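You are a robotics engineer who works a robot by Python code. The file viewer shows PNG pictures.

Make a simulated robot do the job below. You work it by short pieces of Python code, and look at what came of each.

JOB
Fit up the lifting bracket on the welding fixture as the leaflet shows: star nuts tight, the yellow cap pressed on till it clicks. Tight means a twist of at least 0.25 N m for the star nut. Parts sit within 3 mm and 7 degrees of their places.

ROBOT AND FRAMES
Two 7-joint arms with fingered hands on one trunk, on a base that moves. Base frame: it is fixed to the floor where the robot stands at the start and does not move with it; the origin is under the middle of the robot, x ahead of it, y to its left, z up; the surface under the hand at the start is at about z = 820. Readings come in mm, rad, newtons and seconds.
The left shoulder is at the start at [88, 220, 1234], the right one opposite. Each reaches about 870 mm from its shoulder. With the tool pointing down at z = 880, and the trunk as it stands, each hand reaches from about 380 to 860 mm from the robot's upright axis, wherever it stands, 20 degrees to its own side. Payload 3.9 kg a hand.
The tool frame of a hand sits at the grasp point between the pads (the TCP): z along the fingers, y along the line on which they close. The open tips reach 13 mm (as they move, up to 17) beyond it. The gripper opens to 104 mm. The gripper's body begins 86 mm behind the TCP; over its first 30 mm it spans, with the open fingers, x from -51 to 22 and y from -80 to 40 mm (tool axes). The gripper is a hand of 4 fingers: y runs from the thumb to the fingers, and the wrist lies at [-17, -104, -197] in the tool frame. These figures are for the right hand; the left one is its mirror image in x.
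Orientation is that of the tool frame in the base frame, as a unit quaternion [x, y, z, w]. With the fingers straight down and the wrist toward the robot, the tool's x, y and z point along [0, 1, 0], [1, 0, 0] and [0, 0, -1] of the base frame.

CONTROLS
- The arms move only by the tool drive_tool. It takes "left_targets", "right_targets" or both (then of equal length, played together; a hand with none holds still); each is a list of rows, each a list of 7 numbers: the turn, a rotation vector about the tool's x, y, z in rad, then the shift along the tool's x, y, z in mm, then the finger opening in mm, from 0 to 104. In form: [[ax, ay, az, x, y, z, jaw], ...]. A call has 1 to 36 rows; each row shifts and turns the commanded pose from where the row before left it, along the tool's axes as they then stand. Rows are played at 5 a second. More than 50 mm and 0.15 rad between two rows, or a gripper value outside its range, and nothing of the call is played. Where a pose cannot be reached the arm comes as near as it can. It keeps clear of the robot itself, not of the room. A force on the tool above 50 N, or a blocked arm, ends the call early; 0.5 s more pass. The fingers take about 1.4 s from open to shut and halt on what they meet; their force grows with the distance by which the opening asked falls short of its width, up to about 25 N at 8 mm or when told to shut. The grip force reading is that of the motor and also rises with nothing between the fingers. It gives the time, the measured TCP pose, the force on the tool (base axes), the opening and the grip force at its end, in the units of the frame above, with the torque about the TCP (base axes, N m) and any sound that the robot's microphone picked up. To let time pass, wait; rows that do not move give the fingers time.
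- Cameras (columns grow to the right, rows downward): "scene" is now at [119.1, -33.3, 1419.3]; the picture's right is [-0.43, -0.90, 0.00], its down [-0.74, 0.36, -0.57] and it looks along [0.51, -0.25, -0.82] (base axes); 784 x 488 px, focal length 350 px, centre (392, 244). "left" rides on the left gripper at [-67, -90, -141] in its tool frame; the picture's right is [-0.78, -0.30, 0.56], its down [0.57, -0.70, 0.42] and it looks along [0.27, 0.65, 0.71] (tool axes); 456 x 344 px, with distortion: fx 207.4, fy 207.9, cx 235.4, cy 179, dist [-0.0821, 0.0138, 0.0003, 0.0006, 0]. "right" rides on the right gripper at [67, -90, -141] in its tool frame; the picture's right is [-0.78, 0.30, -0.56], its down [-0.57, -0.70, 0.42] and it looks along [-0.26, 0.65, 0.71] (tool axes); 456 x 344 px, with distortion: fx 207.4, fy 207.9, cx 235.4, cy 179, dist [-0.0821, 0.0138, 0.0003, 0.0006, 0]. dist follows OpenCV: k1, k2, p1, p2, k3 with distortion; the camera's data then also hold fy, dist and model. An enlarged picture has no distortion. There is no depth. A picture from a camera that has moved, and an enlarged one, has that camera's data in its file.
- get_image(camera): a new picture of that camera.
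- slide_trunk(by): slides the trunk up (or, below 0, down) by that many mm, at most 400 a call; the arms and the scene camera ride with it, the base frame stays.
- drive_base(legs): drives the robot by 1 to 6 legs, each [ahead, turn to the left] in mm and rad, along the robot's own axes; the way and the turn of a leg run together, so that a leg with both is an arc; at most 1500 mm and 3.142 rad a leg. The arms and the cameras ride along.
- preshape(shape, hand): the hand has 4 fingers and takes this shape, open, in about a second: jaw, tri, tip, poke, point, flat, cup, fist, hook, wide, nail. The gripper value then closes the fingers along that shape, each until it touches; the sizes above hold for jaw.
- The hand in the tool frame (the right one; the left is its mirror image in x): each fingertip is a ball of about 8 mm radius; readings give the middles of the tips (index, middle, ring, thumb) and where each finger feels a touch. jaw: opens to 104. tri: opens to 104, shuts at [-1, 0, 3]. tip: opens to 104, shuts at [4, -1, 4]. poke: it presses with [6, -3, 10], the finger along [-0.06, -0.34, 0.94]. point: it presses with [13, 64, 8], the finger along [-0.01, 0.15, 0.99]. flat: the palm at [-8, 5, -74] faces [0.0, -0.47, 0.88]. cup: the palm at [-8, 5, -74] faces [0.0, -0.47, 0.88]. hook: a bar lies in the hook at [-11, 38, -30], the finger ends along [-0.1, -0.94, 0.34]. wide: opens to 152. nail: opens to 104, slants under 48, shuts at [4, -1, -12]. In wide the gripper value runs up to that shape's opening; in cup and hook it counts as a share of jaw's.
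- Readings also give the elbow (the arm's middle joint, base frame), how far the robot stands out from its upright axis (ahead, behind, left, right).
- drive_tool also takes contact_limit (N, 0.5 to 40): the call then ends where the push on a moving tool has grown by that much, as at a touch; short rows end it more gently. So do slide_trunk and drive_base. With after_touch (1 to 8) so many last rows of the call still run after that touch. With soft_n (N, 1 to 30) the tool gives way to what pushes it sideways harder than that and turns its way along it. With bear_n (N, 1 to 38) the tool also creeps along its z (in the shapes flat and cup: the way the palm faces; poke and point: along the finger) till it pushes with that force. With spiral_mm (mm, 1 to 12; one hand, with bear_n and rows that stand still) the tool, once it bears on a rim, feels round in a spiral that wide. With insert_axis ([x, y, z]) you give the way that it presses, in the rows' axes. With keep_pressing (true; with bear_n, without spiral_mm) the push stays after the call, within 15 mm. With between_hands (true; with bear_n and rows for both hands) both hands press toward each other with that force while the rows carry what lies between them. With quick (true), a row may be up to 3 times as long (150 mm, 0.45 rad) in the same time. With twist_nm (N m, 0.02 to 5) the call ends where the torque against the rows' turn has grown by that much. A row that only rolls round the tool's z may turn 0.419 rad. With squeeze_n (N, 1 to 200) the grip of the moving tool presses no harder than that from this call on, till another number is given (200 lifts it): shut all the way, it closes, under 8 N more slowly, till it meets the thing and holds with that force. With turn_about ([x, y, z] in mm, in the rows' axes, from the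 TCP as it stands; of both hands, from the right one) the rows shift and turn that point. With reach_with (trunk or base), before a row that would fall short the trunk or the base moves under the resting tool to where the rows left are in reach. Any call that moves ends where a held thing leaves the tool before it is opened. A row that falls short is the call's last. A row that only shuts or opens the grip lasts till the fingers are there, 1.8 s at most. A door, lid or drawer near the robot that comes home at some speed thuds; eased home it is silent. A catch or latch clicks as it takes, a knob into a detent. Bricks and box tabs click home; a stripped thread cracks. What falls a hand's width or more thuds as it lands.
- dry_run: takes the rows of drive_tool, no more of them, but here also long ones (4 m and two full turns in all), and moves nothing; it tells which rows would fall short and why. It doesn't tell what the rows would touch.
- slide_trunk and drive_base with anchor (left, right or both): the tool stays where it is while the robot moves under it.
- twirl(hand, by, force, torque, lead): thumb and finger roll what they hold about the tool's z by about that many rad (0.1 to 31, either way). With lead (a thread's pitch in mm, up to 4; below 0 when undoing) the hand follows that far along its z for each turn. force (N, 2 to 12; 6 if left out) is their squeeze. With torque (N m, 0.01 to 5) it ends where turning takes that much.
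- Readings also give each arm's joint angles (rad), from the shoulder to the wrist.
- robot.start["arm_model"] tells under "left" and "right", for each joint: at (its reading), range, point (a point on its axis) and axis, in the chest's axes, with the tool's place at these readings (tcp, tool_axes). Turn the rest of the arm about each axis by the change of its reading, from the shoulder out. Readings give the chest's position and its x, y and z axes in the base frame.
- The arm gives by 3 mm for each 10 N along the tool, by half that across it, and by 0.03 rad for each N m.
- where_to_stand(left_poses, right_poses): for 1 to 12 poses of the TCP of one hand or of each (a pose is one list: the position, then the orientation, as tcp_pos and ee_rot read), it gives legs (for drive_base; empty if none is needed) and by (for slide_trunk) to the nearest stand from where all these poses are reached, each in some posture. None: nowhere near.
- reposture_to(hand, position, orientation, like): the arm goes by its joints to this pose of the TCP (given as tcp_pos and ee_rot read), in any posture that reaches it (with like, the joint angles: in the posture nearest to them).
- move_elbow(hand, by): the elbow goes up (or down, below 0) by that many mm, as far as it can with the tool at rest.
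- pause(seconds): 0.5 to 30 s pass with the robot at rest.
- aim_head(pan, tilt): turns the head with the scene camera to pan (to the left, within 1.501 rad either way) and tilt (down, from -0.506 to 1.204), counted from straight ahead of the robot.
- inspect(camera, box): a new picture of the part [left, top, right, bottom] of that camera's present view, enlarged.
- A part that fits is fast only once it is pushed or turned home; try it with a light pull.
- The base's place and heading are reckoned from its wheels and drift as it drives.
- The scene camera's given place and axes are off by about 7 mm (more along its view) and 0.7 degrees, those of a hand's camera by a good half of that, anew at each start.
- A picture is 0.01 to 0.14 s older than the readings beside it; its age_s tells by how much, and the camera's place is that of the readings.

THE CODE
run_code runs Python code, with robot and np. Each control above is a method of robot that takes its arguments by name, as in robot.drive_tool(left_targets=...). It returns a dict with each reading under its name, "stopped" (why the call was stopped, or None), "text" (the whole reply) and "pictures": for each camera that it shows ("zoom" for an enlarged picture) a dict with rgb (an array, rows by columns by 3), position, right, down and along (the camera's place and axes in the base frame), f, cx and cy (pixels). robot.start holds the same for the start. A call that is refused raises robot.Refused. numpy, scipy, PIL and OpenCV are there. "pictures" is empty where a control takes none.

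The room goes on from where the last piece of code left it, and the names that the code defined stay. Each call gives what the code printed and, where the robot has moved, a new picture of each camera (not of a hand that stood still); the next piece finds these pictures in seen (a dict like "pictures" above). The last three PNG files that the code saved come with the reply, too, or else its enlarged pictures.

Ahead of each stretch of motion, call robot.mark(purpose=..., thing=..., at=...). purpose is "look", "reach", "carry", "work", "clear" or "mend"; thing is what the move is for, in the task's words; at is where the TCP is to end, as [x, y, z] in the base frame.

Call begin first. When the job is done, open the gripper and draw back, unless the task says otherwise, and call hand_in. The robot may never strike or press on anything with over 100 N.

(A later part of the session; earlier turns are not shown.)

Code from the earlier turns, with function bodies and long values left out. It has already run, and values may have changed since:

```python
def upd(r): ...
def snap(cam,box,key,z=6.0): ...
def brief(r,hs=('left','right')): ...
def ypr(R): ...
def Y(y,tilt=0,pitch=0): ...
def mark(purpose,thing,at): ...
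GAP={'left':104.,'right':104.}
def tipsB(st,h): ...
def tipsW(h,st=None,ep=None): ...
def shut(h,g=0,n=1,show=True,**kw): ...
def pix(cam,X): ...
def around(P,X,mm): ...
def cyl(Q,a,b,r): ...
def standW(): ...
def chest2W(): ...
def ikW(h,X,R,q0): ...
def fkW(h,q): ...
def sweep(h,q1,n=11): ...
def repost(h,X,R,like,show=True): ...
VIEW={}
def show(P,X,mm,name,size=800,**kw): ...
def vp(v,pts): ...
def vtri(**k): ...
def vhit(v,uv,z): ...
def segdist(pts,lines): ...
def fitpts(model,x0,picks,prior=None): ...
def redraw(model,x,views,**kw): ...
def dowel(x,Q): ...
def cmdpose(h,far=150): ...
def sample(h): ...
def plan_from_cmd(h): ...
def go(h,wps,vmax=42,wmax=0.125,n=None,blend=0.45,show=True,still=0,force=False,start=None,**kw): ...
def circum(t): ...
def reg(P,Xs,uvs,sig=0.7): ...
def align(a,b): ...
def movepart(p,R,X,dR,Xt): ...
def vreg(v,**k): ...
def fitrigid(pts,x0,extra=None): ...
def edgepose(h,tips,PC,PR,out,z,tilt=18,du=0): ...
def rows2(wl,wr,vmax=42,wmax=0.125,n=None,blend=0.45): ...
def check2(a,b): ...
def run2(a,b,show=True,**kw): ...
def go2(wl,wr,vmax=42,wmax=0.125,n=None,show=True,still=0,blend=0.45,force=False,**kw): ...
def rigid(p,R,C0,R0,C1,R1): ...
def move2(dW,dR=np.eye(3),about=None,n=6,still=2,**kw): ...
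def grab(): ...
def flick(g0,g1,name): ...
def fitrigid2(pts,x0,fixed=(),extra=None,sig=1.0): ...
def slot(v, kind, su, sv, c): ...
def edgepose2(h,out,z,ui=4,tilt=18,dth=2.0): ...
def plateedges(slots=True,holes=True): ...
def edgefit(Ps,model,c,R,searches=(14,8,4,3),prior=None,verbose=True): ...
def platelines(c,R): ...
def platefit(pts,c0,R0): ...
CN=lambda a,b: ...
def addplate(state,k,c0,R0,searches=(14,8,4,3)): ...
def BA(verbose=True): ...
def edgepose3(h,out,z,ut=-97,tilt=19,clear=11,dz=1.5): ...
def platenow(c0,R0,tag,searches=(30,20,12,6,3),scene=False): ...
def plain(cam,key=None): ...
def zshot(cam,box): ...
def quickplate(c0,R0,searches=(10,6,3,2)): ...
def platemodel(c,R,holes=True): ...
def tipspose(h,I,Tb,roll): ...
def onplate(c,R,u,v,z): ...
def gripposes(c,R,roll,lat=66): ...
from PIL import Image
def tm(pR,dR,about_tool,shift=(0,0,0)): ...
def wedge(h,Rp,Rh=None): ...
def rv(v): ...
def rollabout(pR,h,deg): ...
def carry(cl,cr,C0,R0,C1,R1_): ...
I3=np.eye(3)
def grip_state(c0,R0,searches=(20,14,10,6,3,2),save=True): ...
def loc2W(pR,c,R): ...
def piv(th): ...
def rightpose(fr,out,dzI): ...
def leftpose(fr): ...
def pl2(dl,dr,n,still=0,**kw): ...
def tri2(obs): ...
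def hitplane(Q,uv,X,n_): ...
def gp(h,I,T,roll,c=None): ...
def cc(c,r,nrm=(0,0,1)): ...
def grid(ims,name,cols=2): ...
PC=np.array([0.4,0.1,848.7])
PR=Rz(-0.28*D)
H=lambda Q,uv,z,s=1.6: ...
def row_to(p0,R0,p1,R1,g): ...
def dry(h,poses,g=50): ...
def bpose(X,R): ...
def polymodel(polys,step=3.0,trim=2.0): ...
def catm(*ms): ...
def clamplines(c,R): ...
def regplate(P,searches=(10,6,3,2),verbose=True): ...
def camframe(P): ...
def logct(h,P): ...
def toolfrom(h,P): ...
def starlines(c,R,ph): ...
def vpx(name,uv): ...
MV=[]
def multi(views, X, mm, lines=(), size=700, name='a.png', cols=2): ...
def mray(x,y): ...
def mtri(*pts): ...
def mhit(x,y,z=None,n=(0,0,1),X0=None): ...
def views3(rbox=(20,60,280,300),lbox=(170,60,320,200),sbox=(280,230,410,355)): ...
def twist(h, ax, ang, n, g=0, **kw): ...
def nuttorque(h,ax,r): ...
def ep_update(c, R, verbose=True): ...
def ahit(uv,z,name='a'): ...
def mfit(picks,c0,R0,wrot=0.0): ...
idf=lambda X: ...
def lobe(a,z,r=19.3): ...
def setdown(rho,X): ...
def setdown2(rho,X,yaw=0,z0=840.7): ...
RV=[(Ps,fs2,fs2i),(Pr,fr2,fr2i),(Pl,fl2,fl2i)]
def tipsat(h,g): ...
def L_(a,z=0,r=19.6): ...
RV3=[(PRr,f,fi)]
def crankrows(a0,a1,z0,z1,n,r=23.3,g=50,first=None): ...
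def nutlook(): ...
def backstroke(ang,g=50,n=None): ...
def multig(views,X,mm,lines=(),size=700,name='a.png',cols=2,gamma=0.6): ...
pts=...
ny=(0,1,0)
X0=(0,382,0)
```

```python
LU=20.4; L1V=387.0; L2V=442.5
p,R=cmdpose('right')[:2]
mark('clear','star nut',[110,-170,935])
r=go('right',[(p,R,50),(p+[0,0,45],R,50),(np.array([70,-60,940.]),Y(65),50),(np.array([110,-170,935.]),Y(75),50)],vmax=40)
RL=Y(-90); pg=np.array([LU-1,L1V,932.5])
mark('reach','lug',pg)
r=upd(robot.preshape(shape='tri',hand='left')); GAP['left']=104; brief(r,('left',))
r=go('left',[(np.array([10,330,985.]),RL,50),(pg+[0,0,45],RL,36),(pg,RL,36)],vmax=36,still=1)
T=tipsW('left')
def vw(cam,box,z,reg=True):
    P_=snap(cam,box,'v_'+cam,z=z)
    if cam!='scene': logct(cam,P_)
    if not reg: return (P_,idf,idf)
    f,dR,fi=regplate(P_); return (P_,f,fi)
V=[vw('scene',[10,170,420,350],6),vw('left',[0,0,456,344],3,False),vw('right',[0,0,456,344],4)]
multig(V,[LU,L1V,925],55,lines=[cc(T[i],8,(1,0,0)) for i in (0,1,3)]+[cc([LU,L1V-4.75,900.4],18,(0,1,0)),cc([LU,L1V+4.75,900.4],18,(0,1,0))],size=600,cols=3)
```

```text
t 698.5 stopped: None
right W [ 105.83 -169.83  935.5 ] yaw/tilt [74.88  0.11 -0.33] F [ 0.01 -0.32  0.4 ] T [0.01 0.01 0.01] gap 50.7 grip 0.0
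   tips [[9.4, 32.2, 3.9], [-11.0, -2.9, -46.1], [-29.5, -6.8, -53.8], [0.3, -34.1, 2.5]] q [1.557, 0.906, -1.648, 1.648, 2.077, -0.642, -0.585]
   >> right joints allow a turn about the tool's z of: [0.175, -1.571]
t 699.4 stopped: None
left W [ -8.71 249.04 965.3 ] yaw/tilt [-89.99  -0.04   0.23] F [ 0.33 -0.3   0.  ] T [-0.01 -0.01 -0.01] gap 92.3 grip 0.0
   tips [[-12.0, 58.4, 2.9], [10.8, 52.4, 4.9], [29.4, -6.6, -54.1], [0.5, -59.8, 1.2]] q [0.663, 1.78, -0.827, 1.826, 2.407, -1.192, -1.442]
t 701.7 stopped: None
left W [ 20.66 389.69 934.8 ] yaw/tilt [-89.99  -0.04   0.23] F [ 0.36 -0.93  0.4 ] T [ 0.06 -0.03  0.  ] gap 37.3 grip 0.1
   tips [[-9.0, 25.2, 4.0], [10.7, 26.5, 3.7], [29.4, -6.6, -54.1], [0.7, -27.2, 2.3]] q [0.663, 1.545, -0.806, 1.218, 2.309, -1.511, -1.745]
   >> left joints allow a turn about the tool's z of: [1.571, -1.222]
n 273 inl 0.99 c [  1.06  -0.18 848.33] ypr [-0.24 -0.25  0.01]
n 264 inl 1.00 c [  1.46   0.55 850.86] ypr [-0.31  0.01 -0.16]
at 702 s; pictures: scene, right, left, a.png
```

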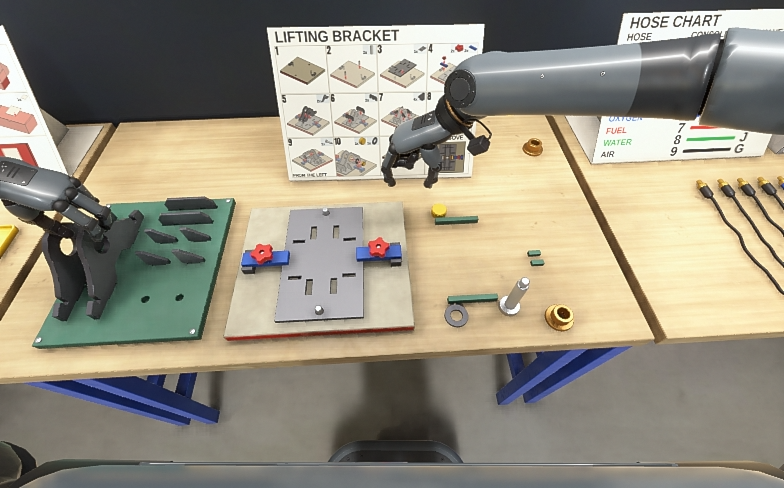

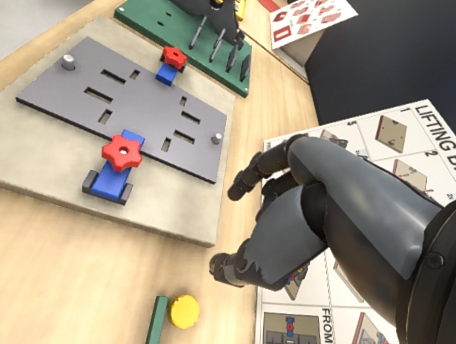

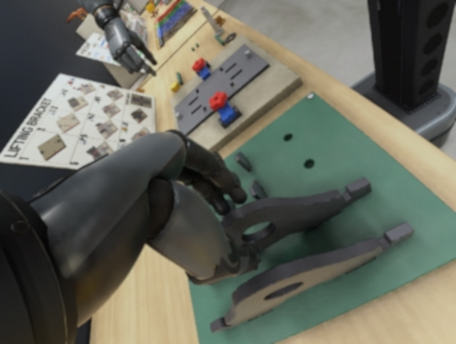

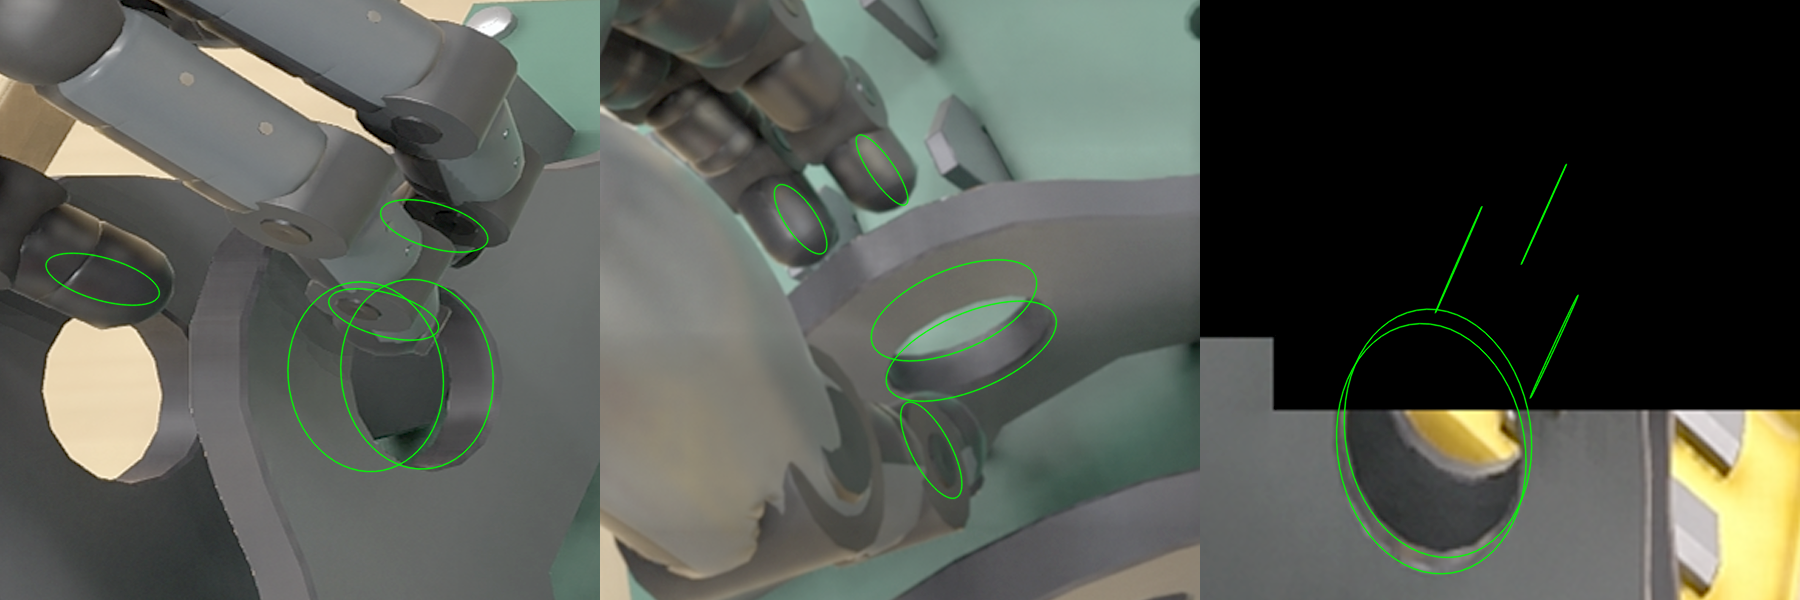

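```python
r=shut('left',0,n=5,squeeze_n=200)
assert 3<r['left_finger_gap']<14
p,R=cmdpose('left')[:2]
mark('carry','lug',[0,22,946+15])
r=go('left',[(p+[0,0,20],R,0)],vmax=8,still=2)
```

```text
t 705.1 stopped: None
left W [ 20.83 389.54 934.3 ] yaw/tilt [-89.99  -0.13   0.09] F [-0.16 -0.7  -0.1 ] T [-0.06  0.03  0.02] gap 8.1 grip 24.9
   tips [[-7.8, 12.4, 3.6], [11.1, 13.2, 3.5], [30.6, -5.8, -63.5], [0.6, -6.8, 2.4]] q [0.663, 1.543, -0.806, 1.218, 2.309, -1.511, -1.745]
   >> left_mean force: [-0.14, -0.26, 0.08]
   >> left_touch: [[-8.0, 8.0, 4.2], [10.9, 8.4, 3.0], -, [0.1, -2.5, 2.1]]
   >> right_mean force: [-0.13, -0.06, 0.11]
   >> left joints allow a turn about the tool's z of: [1.571, -1.222]
t 707.4 stopped: None
left W [ 19.17 386.87 953.7 ] yaw/tilt [-89.99  -0.04   0.23] F [ 0.31  0.87 -9.3 ] T [ 0.04 -0.02  0.  ] gap 7.6 grip 25.1
   tips [[-7.8, 12.4, 3.6], [11.1, 13.2, 3.5], [30.6, -5.8, -63.5], [0.7, -8.2, 1.7]] q [0.667, 1.583, -0.787, 1.253, 2.325, -1.529, -1.717]
   >> left_mean force: [0.04, 0.04, -9.54]
   >> left_touch: [[-8.0, 7.6, 3.6], [11.0, 7.3, 3.2], -, [0.8, -2.1, 1.9]]
   >> right_mean force: [-0.04, -0.08, -0.09]
   >> left joints allow a turn about the tool's z of: [1.571, -1.222]
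at 707 s; pictures: scene, left
```

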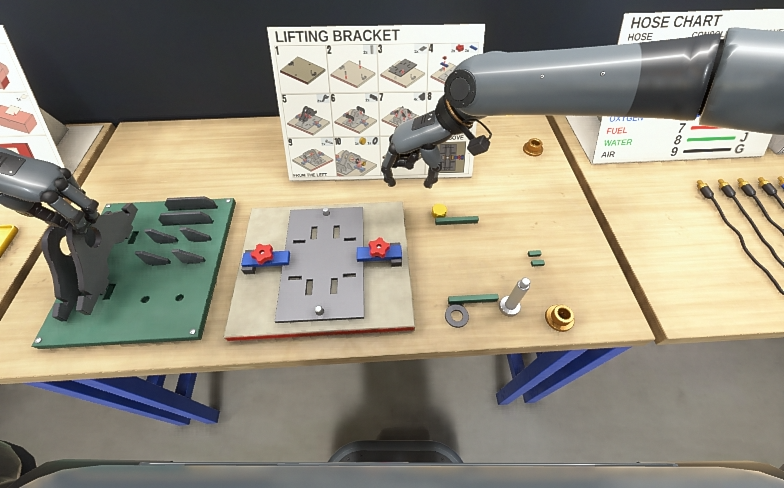

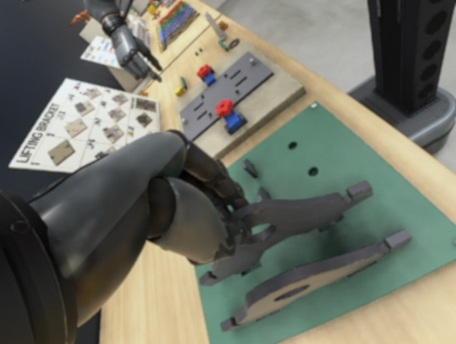

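```python
p,R=cmdpose('left')[:2]
RL2=Y(-90.28); ph=np.array([-0.6,22.1+2.0,963.])
r=go('left',[(np.array([p[0],p[1]-8,1008]),R,0),(np.array([4,70,1008.]),RL2,0),(ph+[0,0,28],RL2,0),(ph,RL2,0)],vmax=26,still=2)
def lugmodel():
    o=[(-114,0),(-114,21.5),(-93.5,28),(-92.3,27),(-92.3,14.3),(-84.1,14.3),(-84.1,32),(-70,43.5),(-53.6,60),(-41.3,77),(-29.8,92.7),(-15.5,102.3),(0,105.5)]
    o=o+[(-x,z) for x,z in o[-2::-1]]
    b=[(75,0),(75,-7),(45,-7),(45,0),(34,0),(16.4,18),(-16.4,18),(-34,0),(-45,0),(-45,-7),(-75,-7),(-75,0),(-114,0)]
    return np.array(o+b,float)
LM=lugmodel()
def luglines(c,R=I3,sides=(-1,1),t=4.75):
    out=[]
    for s in sides:
        out.append(np.array(c)+np.c_[LM[:,0],np.full(len(LM),s*t),LM[:,1]]@R.T); out.append(cc(np.array(c)+R@[0,s*t,65],18,R[:,1]))
    return out
V=[vw('scene',[230,150,420,350],6),vw('left',[0,0,456,344],4),vw('right',[0,0,300,260],5)]
multig(V,[0,22,880],135,lines=luglines([0.4,22.1,863]),size=900,cols=2)
```

```text
t 712.1 stopped: None
left W [ -1.46  22.72 963.3 ] yaw/tilt [-90.44  -0.11  -0.02] F [-0.45  0.04 -9.9 ] T [ 0.01 -0.01 -0.01] gap 7.5 grip 25.3
   tips [[-7.8, 12.4, 3.6], [11.1, 13.2, 3.5], [30.2, -3.7, -65.0], [0.7, -8.2, 1.7]] q [0.866, 1.419, -0.888, 2.154, 1.943, -0.995, -0.731]
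   >> left_mean force: [-0.31, 0.08, -9.4]
   >> left_touch: [[-8.6, 7.6, 4.1], [11.3, 8.1, 3.2], -, [0.0, -2.8, 2.7]]
   >> right_mean force: [0.06, -0.19, 0.29]
   >> left joints allow a turn about the tool's z of: [2.793, -2.967]
n 229 inl 0.99 c [  1.24  -0.09 848.17] ypr [-0.23 -0.24 -0.04]
n 160 inl 0.97 c [  1.05   0.71 849.5 ] ypr [-0.14 -0.24 -0.1 ]
n 213 inl 0.95 c [  1.28   0.65 848.09] ypr [-0.26 -0.02 -0.11]
at 712 s; pictures: scene, left, a.png
```

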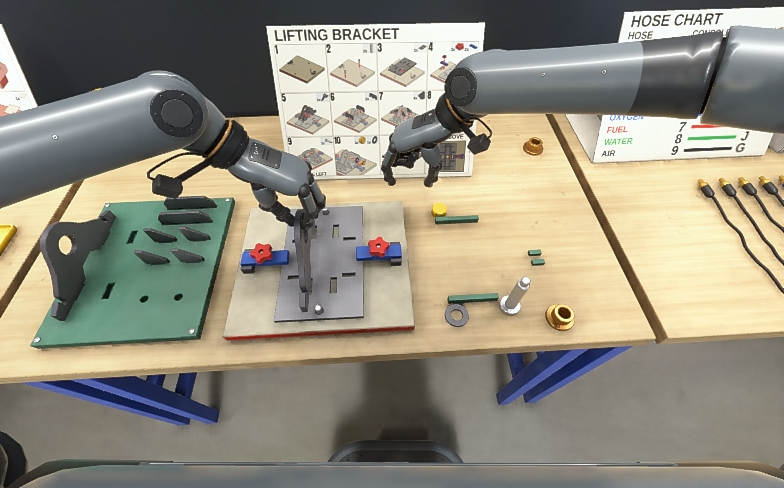

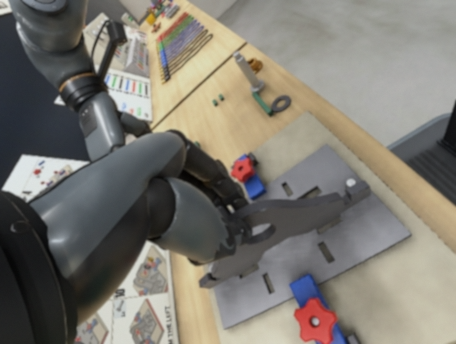

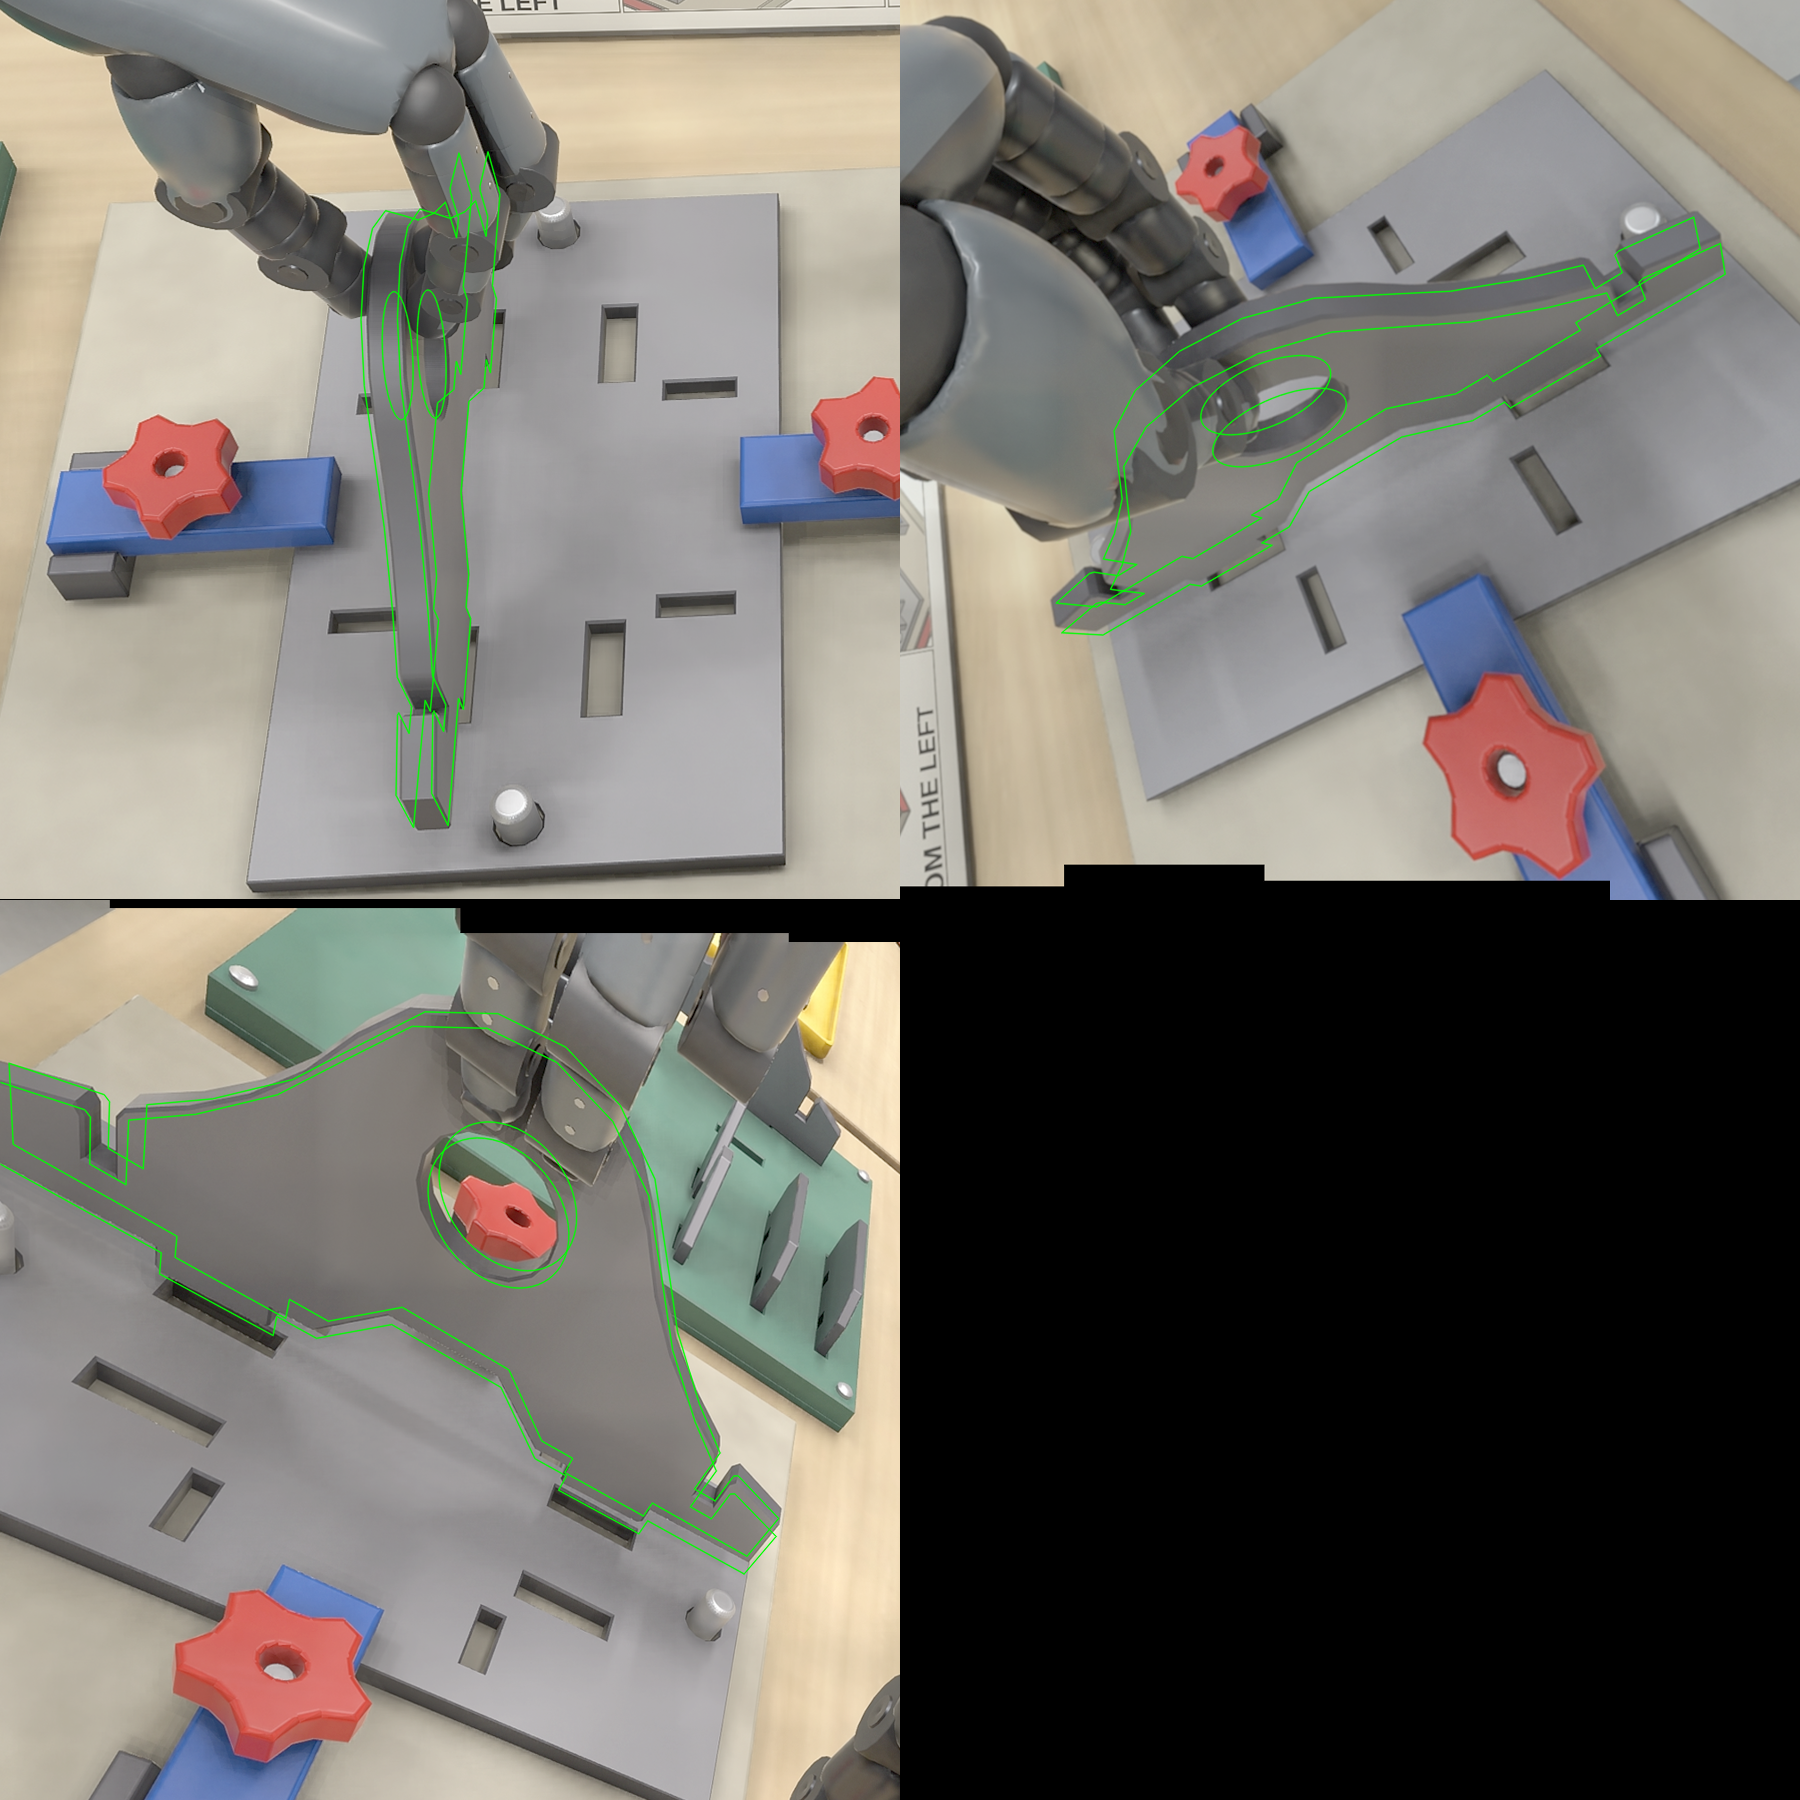

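```python
def slotl(cu,cv,lu,lv,z=848.7):
    return PC*[1,1,0]+np.array([[cu+a*lu/2,cv+b*lv/2,z] for a,b in((-1,-1),(1,-1),(1,1),(-1,1),(-1,-1))])@PR.T
SL=[slotl(a*60,b*22,32,10) for a in(-1,1) for b in (-1,1)]
multig(V,[-85,22,858],45,lines=[],size=600,cols=3,name='b.png'); MVn=list(MV)
multig(V,[85,22,858],45,lines=[],size=600,cols=3,name='c.png'); MVf=list(MV)
im=Image.new('RGB',(1800,1200)); im.paste(Image.open('b.png'),(0,0)); im.paste(Image.open('c.png'),(0,600)); im.save('a.png')
MV[:]=MVn[:-1]+MVf[:-1]+[(600,3)]
import os; os.remove('b.png'); os.remove('c.png')
```

```text
at 712 s; pictures: a.png
```

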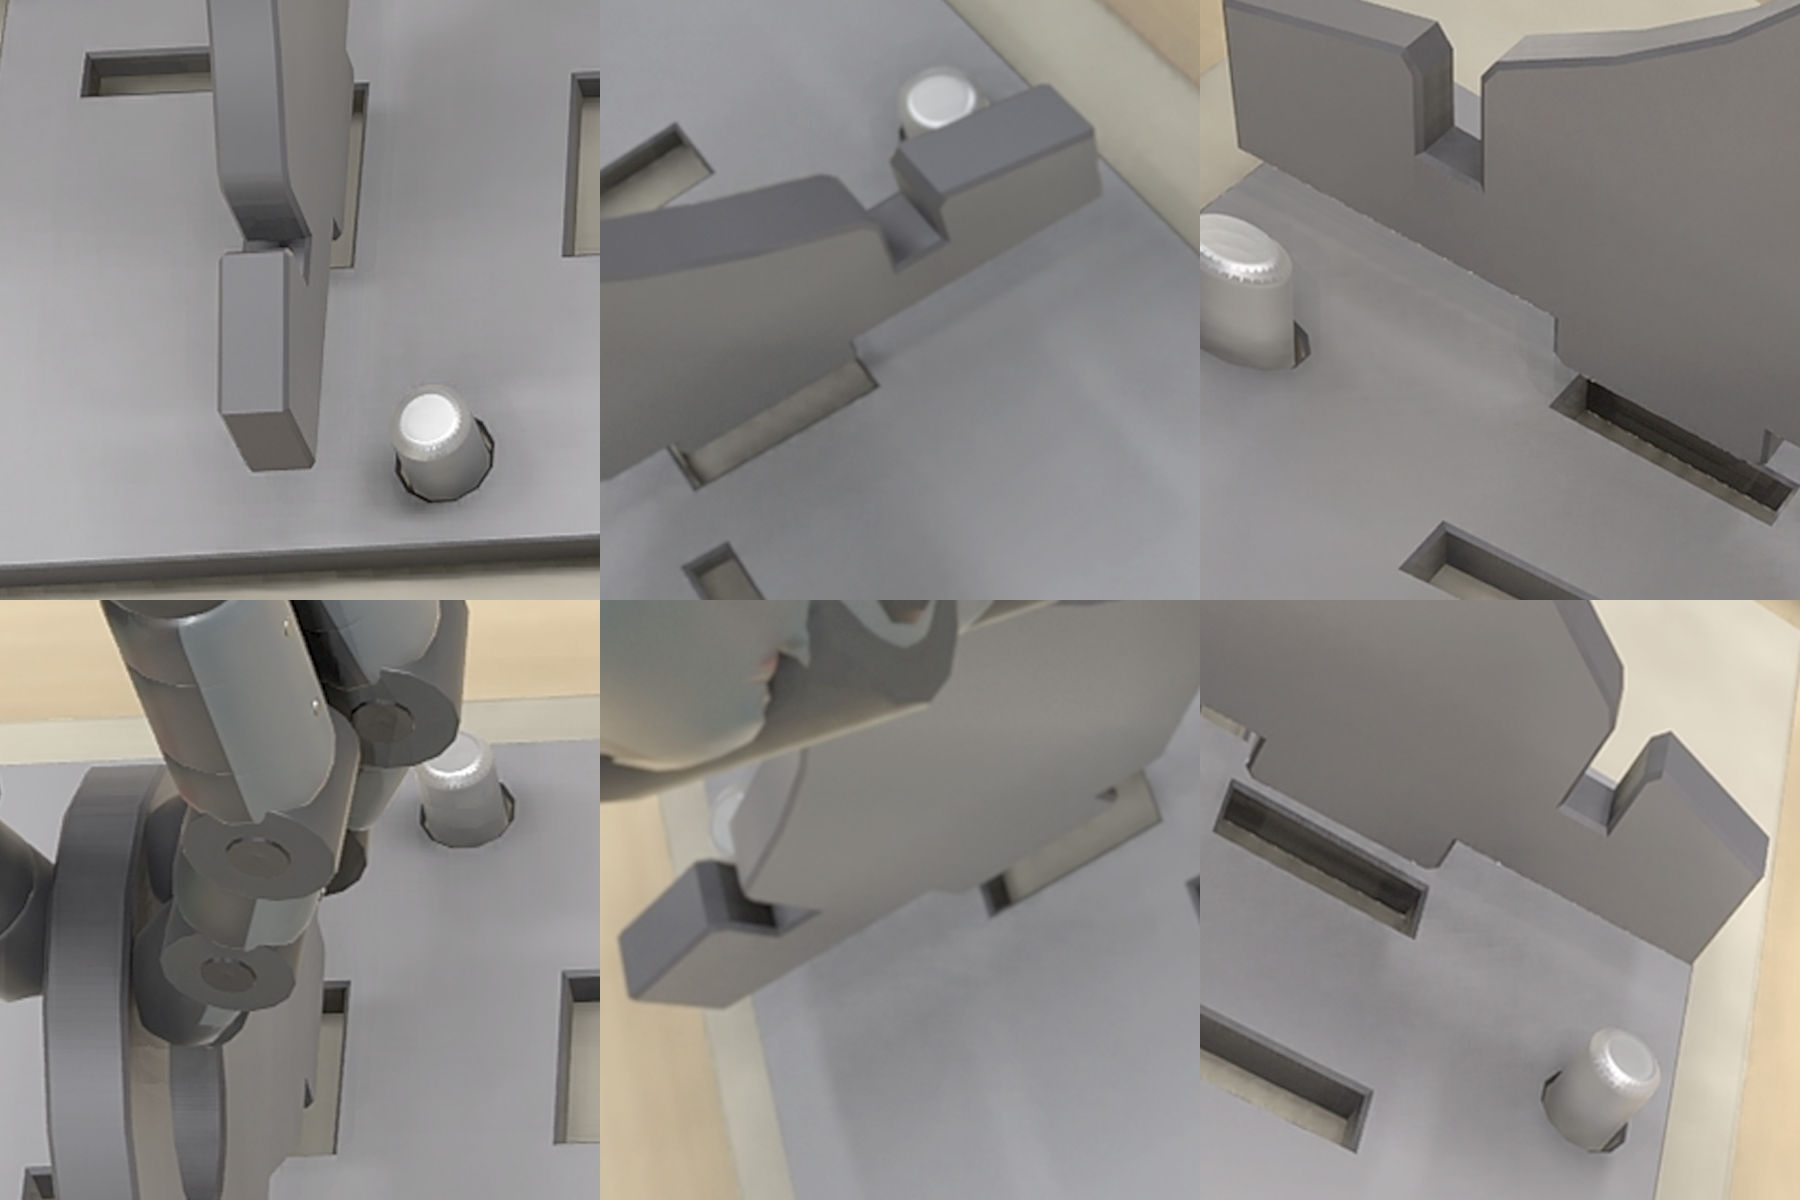

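```python
for t in (4.0,4.5):
    pk=[([-114,-t,0],(314,467)),([-114,-t,0],(1240,147)),([-75,-t,0],(1555,315)),([-45,-t,0],(1765,430)),([45,-t,0],(1254,731)),([75,-t,0],(1452,840)),([114,-t,0],(1691,962)),
    ([-92.3,-t,14.3],(1415,153)),([-84.1,-t,14.3],(1483,190)),([84.1,-t,14.3],(1560,806)),([92.3,-t,14.3],(1609,835)),
    ([-114,t,0],(251,470)),([-114,t,0],(1101,189)),([-75,t,0],(852,343)),([-45,t,0],(668,447)),([45,t,0],(1113,786)),([75,t,0],(928,890)),([114,t,0],(722,1008)),
    ([-92.3,t,14.3],(947,239)),([-84.1,t,14.3],(895,271)),([84.1,t,14.3],(820,911)),([92.3,t,14.3],(779,932)),([-114,t,21.5],(220,415)),([-114,-t,21.5],(290,412)),([45,-t,0],(306,1078))]
    cl,Rl=mfit(pk,np.array([0,22,863.]),I3)
for nm,uv in dict(a=(1549,406),b=(1773,525),c=(1213,831),d=(1417,939),e=(1231,778),f=(1430,884),g=(879,385),h=(696,490),i=(1162,820),j=(991,917),k=(354,267),l=(369,83),m=(337,1153),n=(350,982)).items(): print(nm,mhit(*uv,848.7))
print(mhit(1555,350,n=(0,1,0),X0=cl-[0,4.5,0]),mhit(1568,368,n=(0,1,0),X0=cl-[0,4.5,0]),mhit(1436,867,n=(0,1,0),X0=cl-[0,4.5,0]))
print(cmdpose('left')[0],ypr(cmdpose('left')[1]))
```

```text
fit [ -1.    21.65 865.81] [ 0.27 -1.16  1.17] res [0.72 0.24 0.27 1.   1.06 0.72 0.42 0.29 0.26 0.26 0.19 0.67 0.38 0.92 1.1  1.92 0.43 0.23 0.44 0.41 0.71 0.22 0.55 1.13 1.57]
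fit [ -1.07  21.48 866.26] [ 0.25 -1.17  1.15] res [0.35 0.44 0.37 0.76 1.06 0.75 0.58 0.15 0.09 0.2  0.13 0.39 0.62 0.85 1.08 2.04 0.24 0.25 0.52 0.33 0.45 0.47 0.16 0.63 1.02]
a [-75.72  16.69 848.7 ]
b [-43.31  16.75 848.7 ]
c [ 44.36  15.97 848.7 ]
d [ 76.8   16.05 848.7 ]
e [ 44.23  27.92 848.7 ]
f [ 76.56  28.39 848.7 ]
g [-75.48  28.22 848.7 ]
h [-43.68  28.28 848.7 ]
i [ 44.49  27.81 848.7 ]
j [ 76.22  27.71 848.7 ]
k [-75.34  16.42 848.7 ]
l [-43.31  16.32 848.7 ]
m [ 44.7   15.65 848.7 ]
n [ 76.23  15.67 848.7 ]
[-75.58  16.98 858.89] [-73.71  16.98 857.01] [ 73.41  16.98 861.89]
[ -0.49  24.38 962.87] [-90.22  -0.04  -0.1 ]
at 712 s; pictures: scene
```

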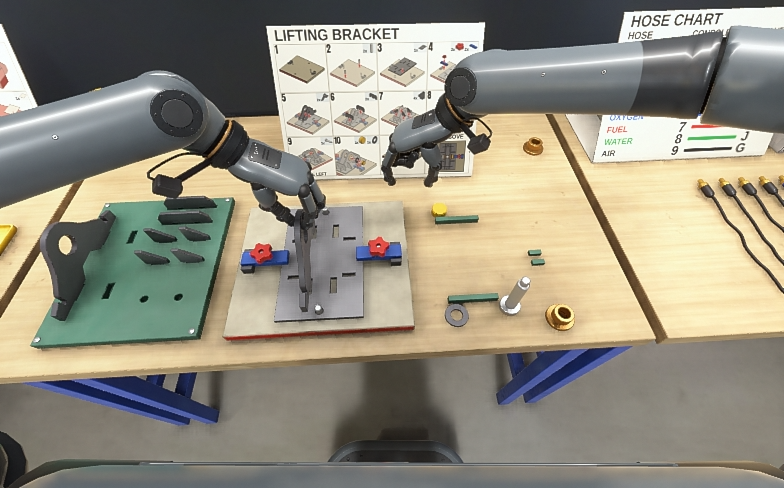

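```python
p,R=cmdpose('left')[:2]
dR=PR@Rl.T
p1,R1=movepart(p,R,cl,dR,[0.4,22.1,860.5]); print(p1,ypr(R1))
mark('carry','lug',p1-[0,0,13])
r=go('left',[(p1,R1,0),(p1-[0,0,17],R1,0)],vmax=3,wmax=0.012,n=11,contact_limit=11)
print(cmdpose('left')[0]-p1)
V=[vw('scene',[230,150,420,350],6),vw('left',[0,0,456,344],4),vw('right',[0,0,300,260],5)]
multig(V,[0,22,880],135,lines=luglines([0.4,22.1,848.7],PR,t=5),size=620,cols=3)
```

```text
[  2.99  26.93 957.  ] [-90.78  -1.2   -1.26]
t 714.7 stopped: stopped in row 10 (left hand): the force on the tool changed by as much as was asked; the commanded pose now lies on the row's line, as far along as the tool got
left W [  3.28  25.18 951.9 ] yaw/tilt [-90.92  -0.75  -1.55] F [ 1.16 -0.52 -4.1 ] T [-0.01  0.05  0.01] gap 5.9 grip 25.3
   tips [[-8.2, 10.1, 2.6], [11.1, 11.3, 2.5], [30.2, -3.7, -65.0], [0.4, -4.2, 1.0]] q [0.859, 1.405, -0.913, 2.107, 1.977, -0.983, -0.799]
   >> left_touch: [[-7.5, 9.5, 2.7], [9.2, 7.9, 9.3], -, [0.4, -1.0, 1.0]]
   >> left joints allow a turn about the tool's z of: [2.793, -2.967]
   >> stopped in row 10 (left hand): the force on the tool changed by as much as was asked; the commanded pose now lies on the row's line, as far along as the tool got
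[ 0.55  0.5  -8.4 ]
n 227 inl 0.98 c [  0.87  -0.3  848.63] ypr [-0.22 -0.24 -0.03]
n 191 inl 0.94 c [  0.87  -1.11 849.66] ypr [-0.22 -0.16  0.03]
n 177 inl 0.97 c [  1.24  -0.92 850.4 ] ypr [-0.2   0.08 -0.24]
at 715 s; pictures: scene, left, a.png
```

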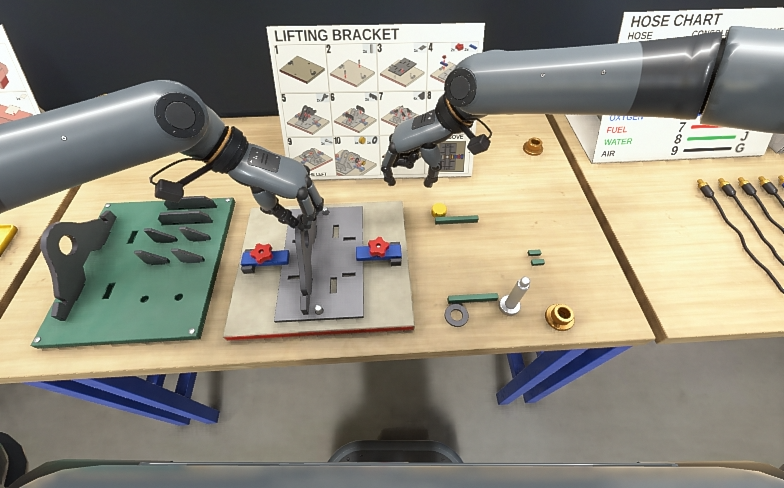

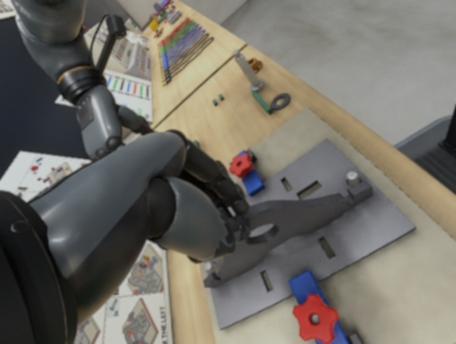

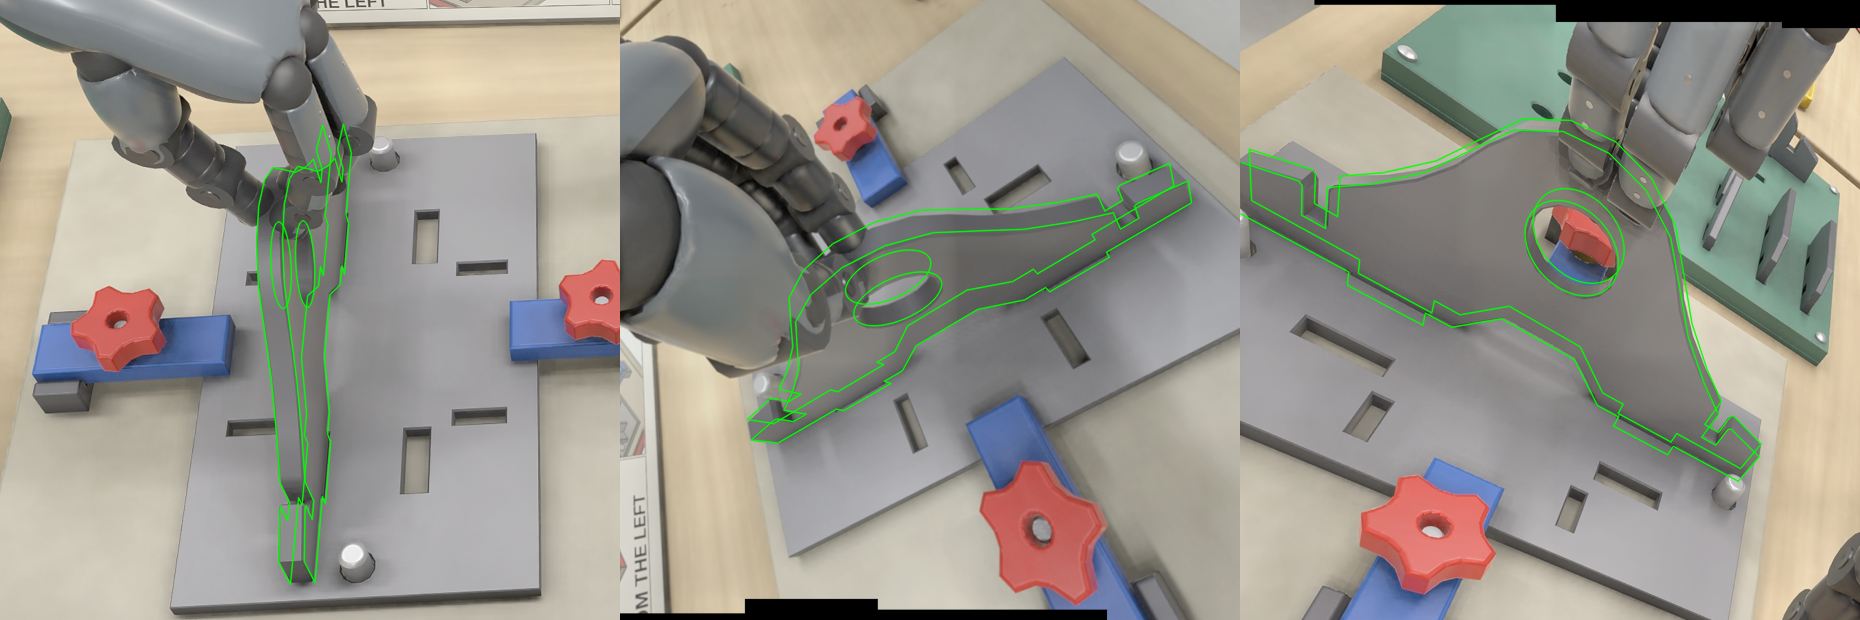

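```python
def multi2(views,Xs,mm,lines=(),size=600,gamma=0.6):
    ims=[];mv=[]
    for X in Xs:
        for P_,f,fi in views:
            show(P_,fi(np.array(X,float)),mm,'a.png',size=size,lines=[fi(l) for l in lines],gamma=gamma); ims.append(Image.open('a.png').copy()); mv.append((VIEW['a'],f,fi))
    MV[:]=mv+[(size,len(views))]; grid(ims,'a.png',len(views))
multi2(V,[[-85,22,858],[85,22,858]],45)
```

```text
at 715 s; pictures: a.png
```

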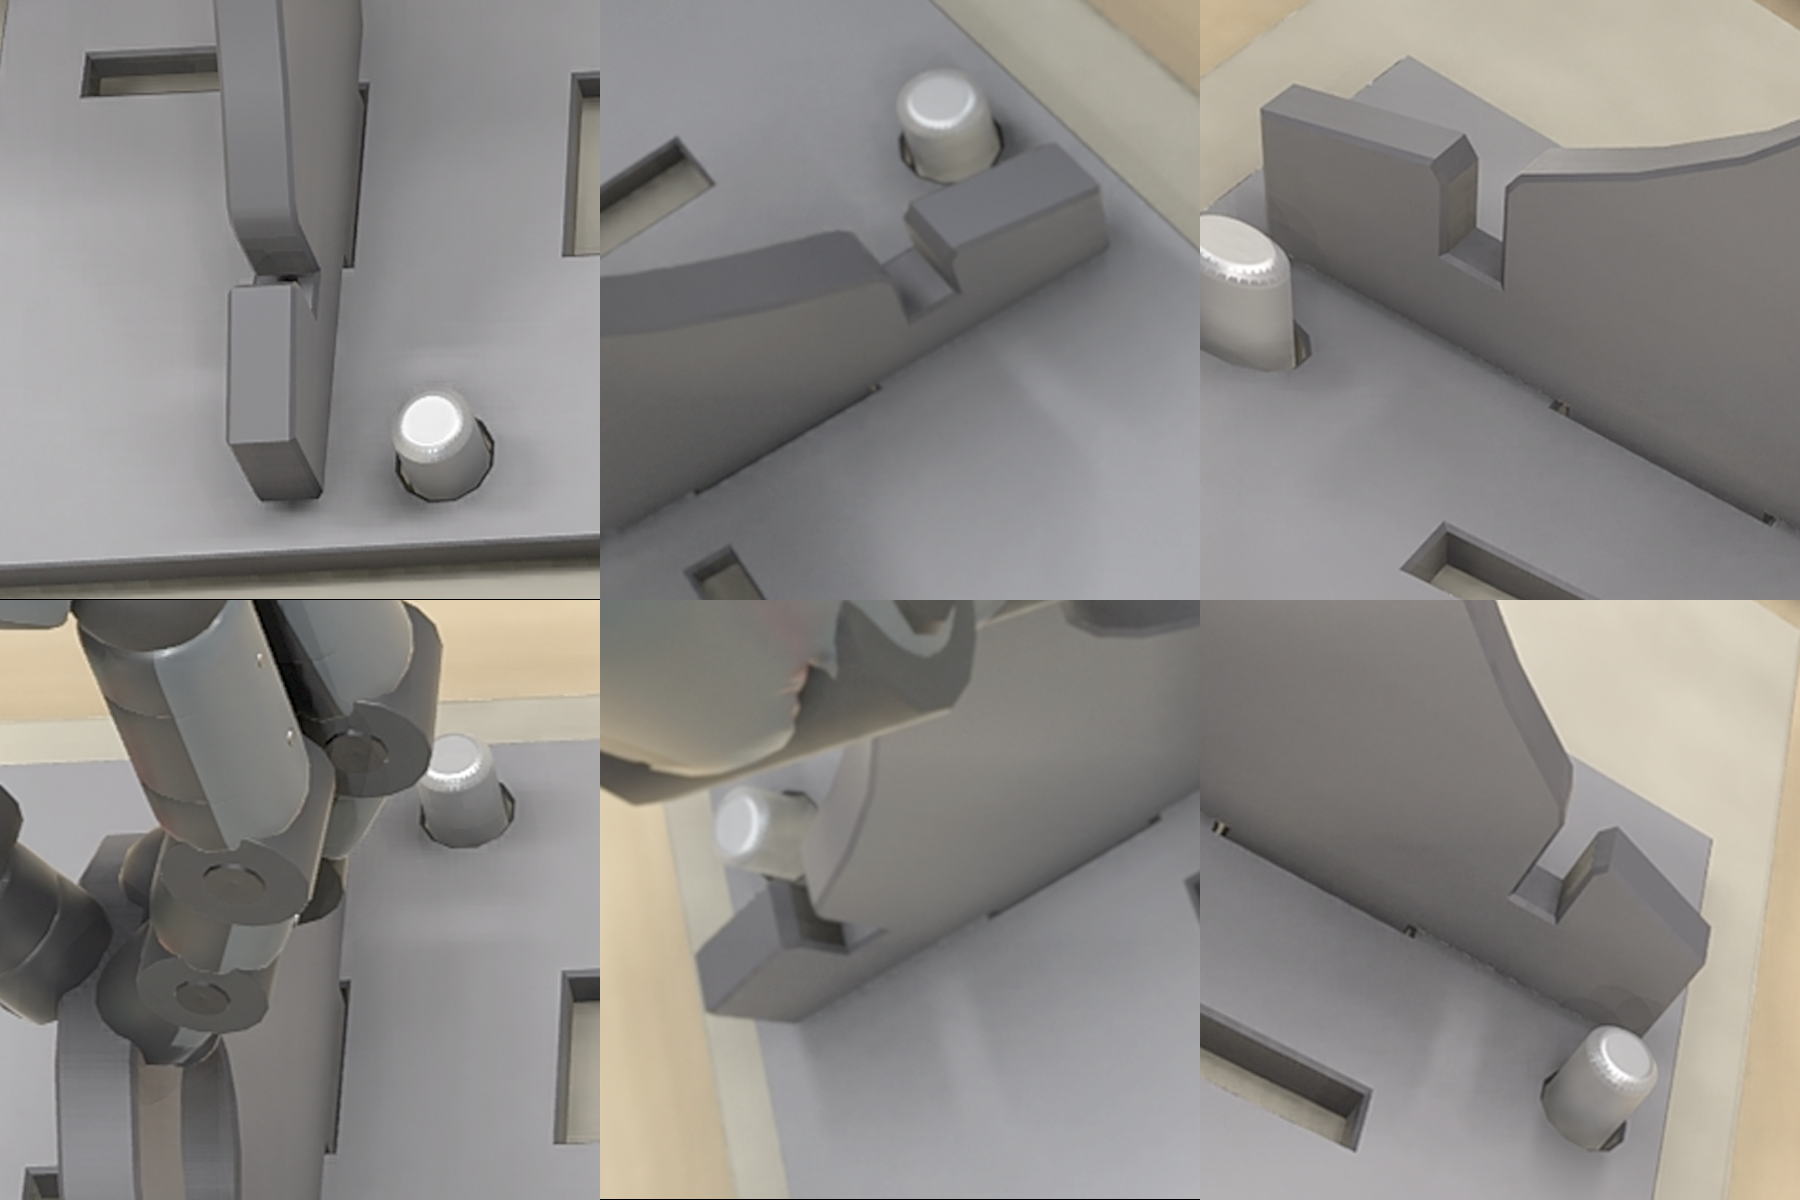

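```python
p,R=cmdpose('left')[:2]
pg=np.array([LU-1,443.5,926.5])
mark('clear','lug',p+[0,0,35])
r=shut('left',34,n=2,show=False)
mark('reach','lug',pg)
r=go('left',[(p+[0,6,42],RL,36),(pg+[0,-10,66],RL,36),(pg+[0,0,35],RL,36),(pg,RL,36)],vmax=44,still=1)
T=tipsW('left')
V=[vw('scene',[0,150,420,350],6),vw('left',[0,0,456,344],3,False)]
multig(V,[LU,443,915],55,lines=[cc(T[i],8,(0,1,0)) for i in (0,1,3)]+[cc([LU,443-5,900.4],18,(0,1,0)),cc([LU,443+5,900.4],18,(0,1,0))],size=700,cols=2)
```

```text
t 724.1 stopped: None
left W [ 21.17 445.05 927.7 ] yaw/tilt [-90.1    0.15  -0.2 ] F [-0.59  0.42  0.1 ] T [ 0.02  0.01 -0.01] gap 35.2 grip 0.0
   tips [[-8.3, 24.9, 4.4], [10.6, 26.0, 3.8], [29.3, -7.2, -53.9], [0.4, -27.0, 3.1]] q [0.756, 1.414, -0.819, 0.873, 2.217, -1.681, -1.902]
   >> left joints allow a turn about the tool's z of: [1.222, -1.396]
n 236 inl 0.98 c [  1.23  -0.09 848.04] ypr [-0.25 -0.26 -0.09]
at 724 s; pictures: scene, left, a.png
```

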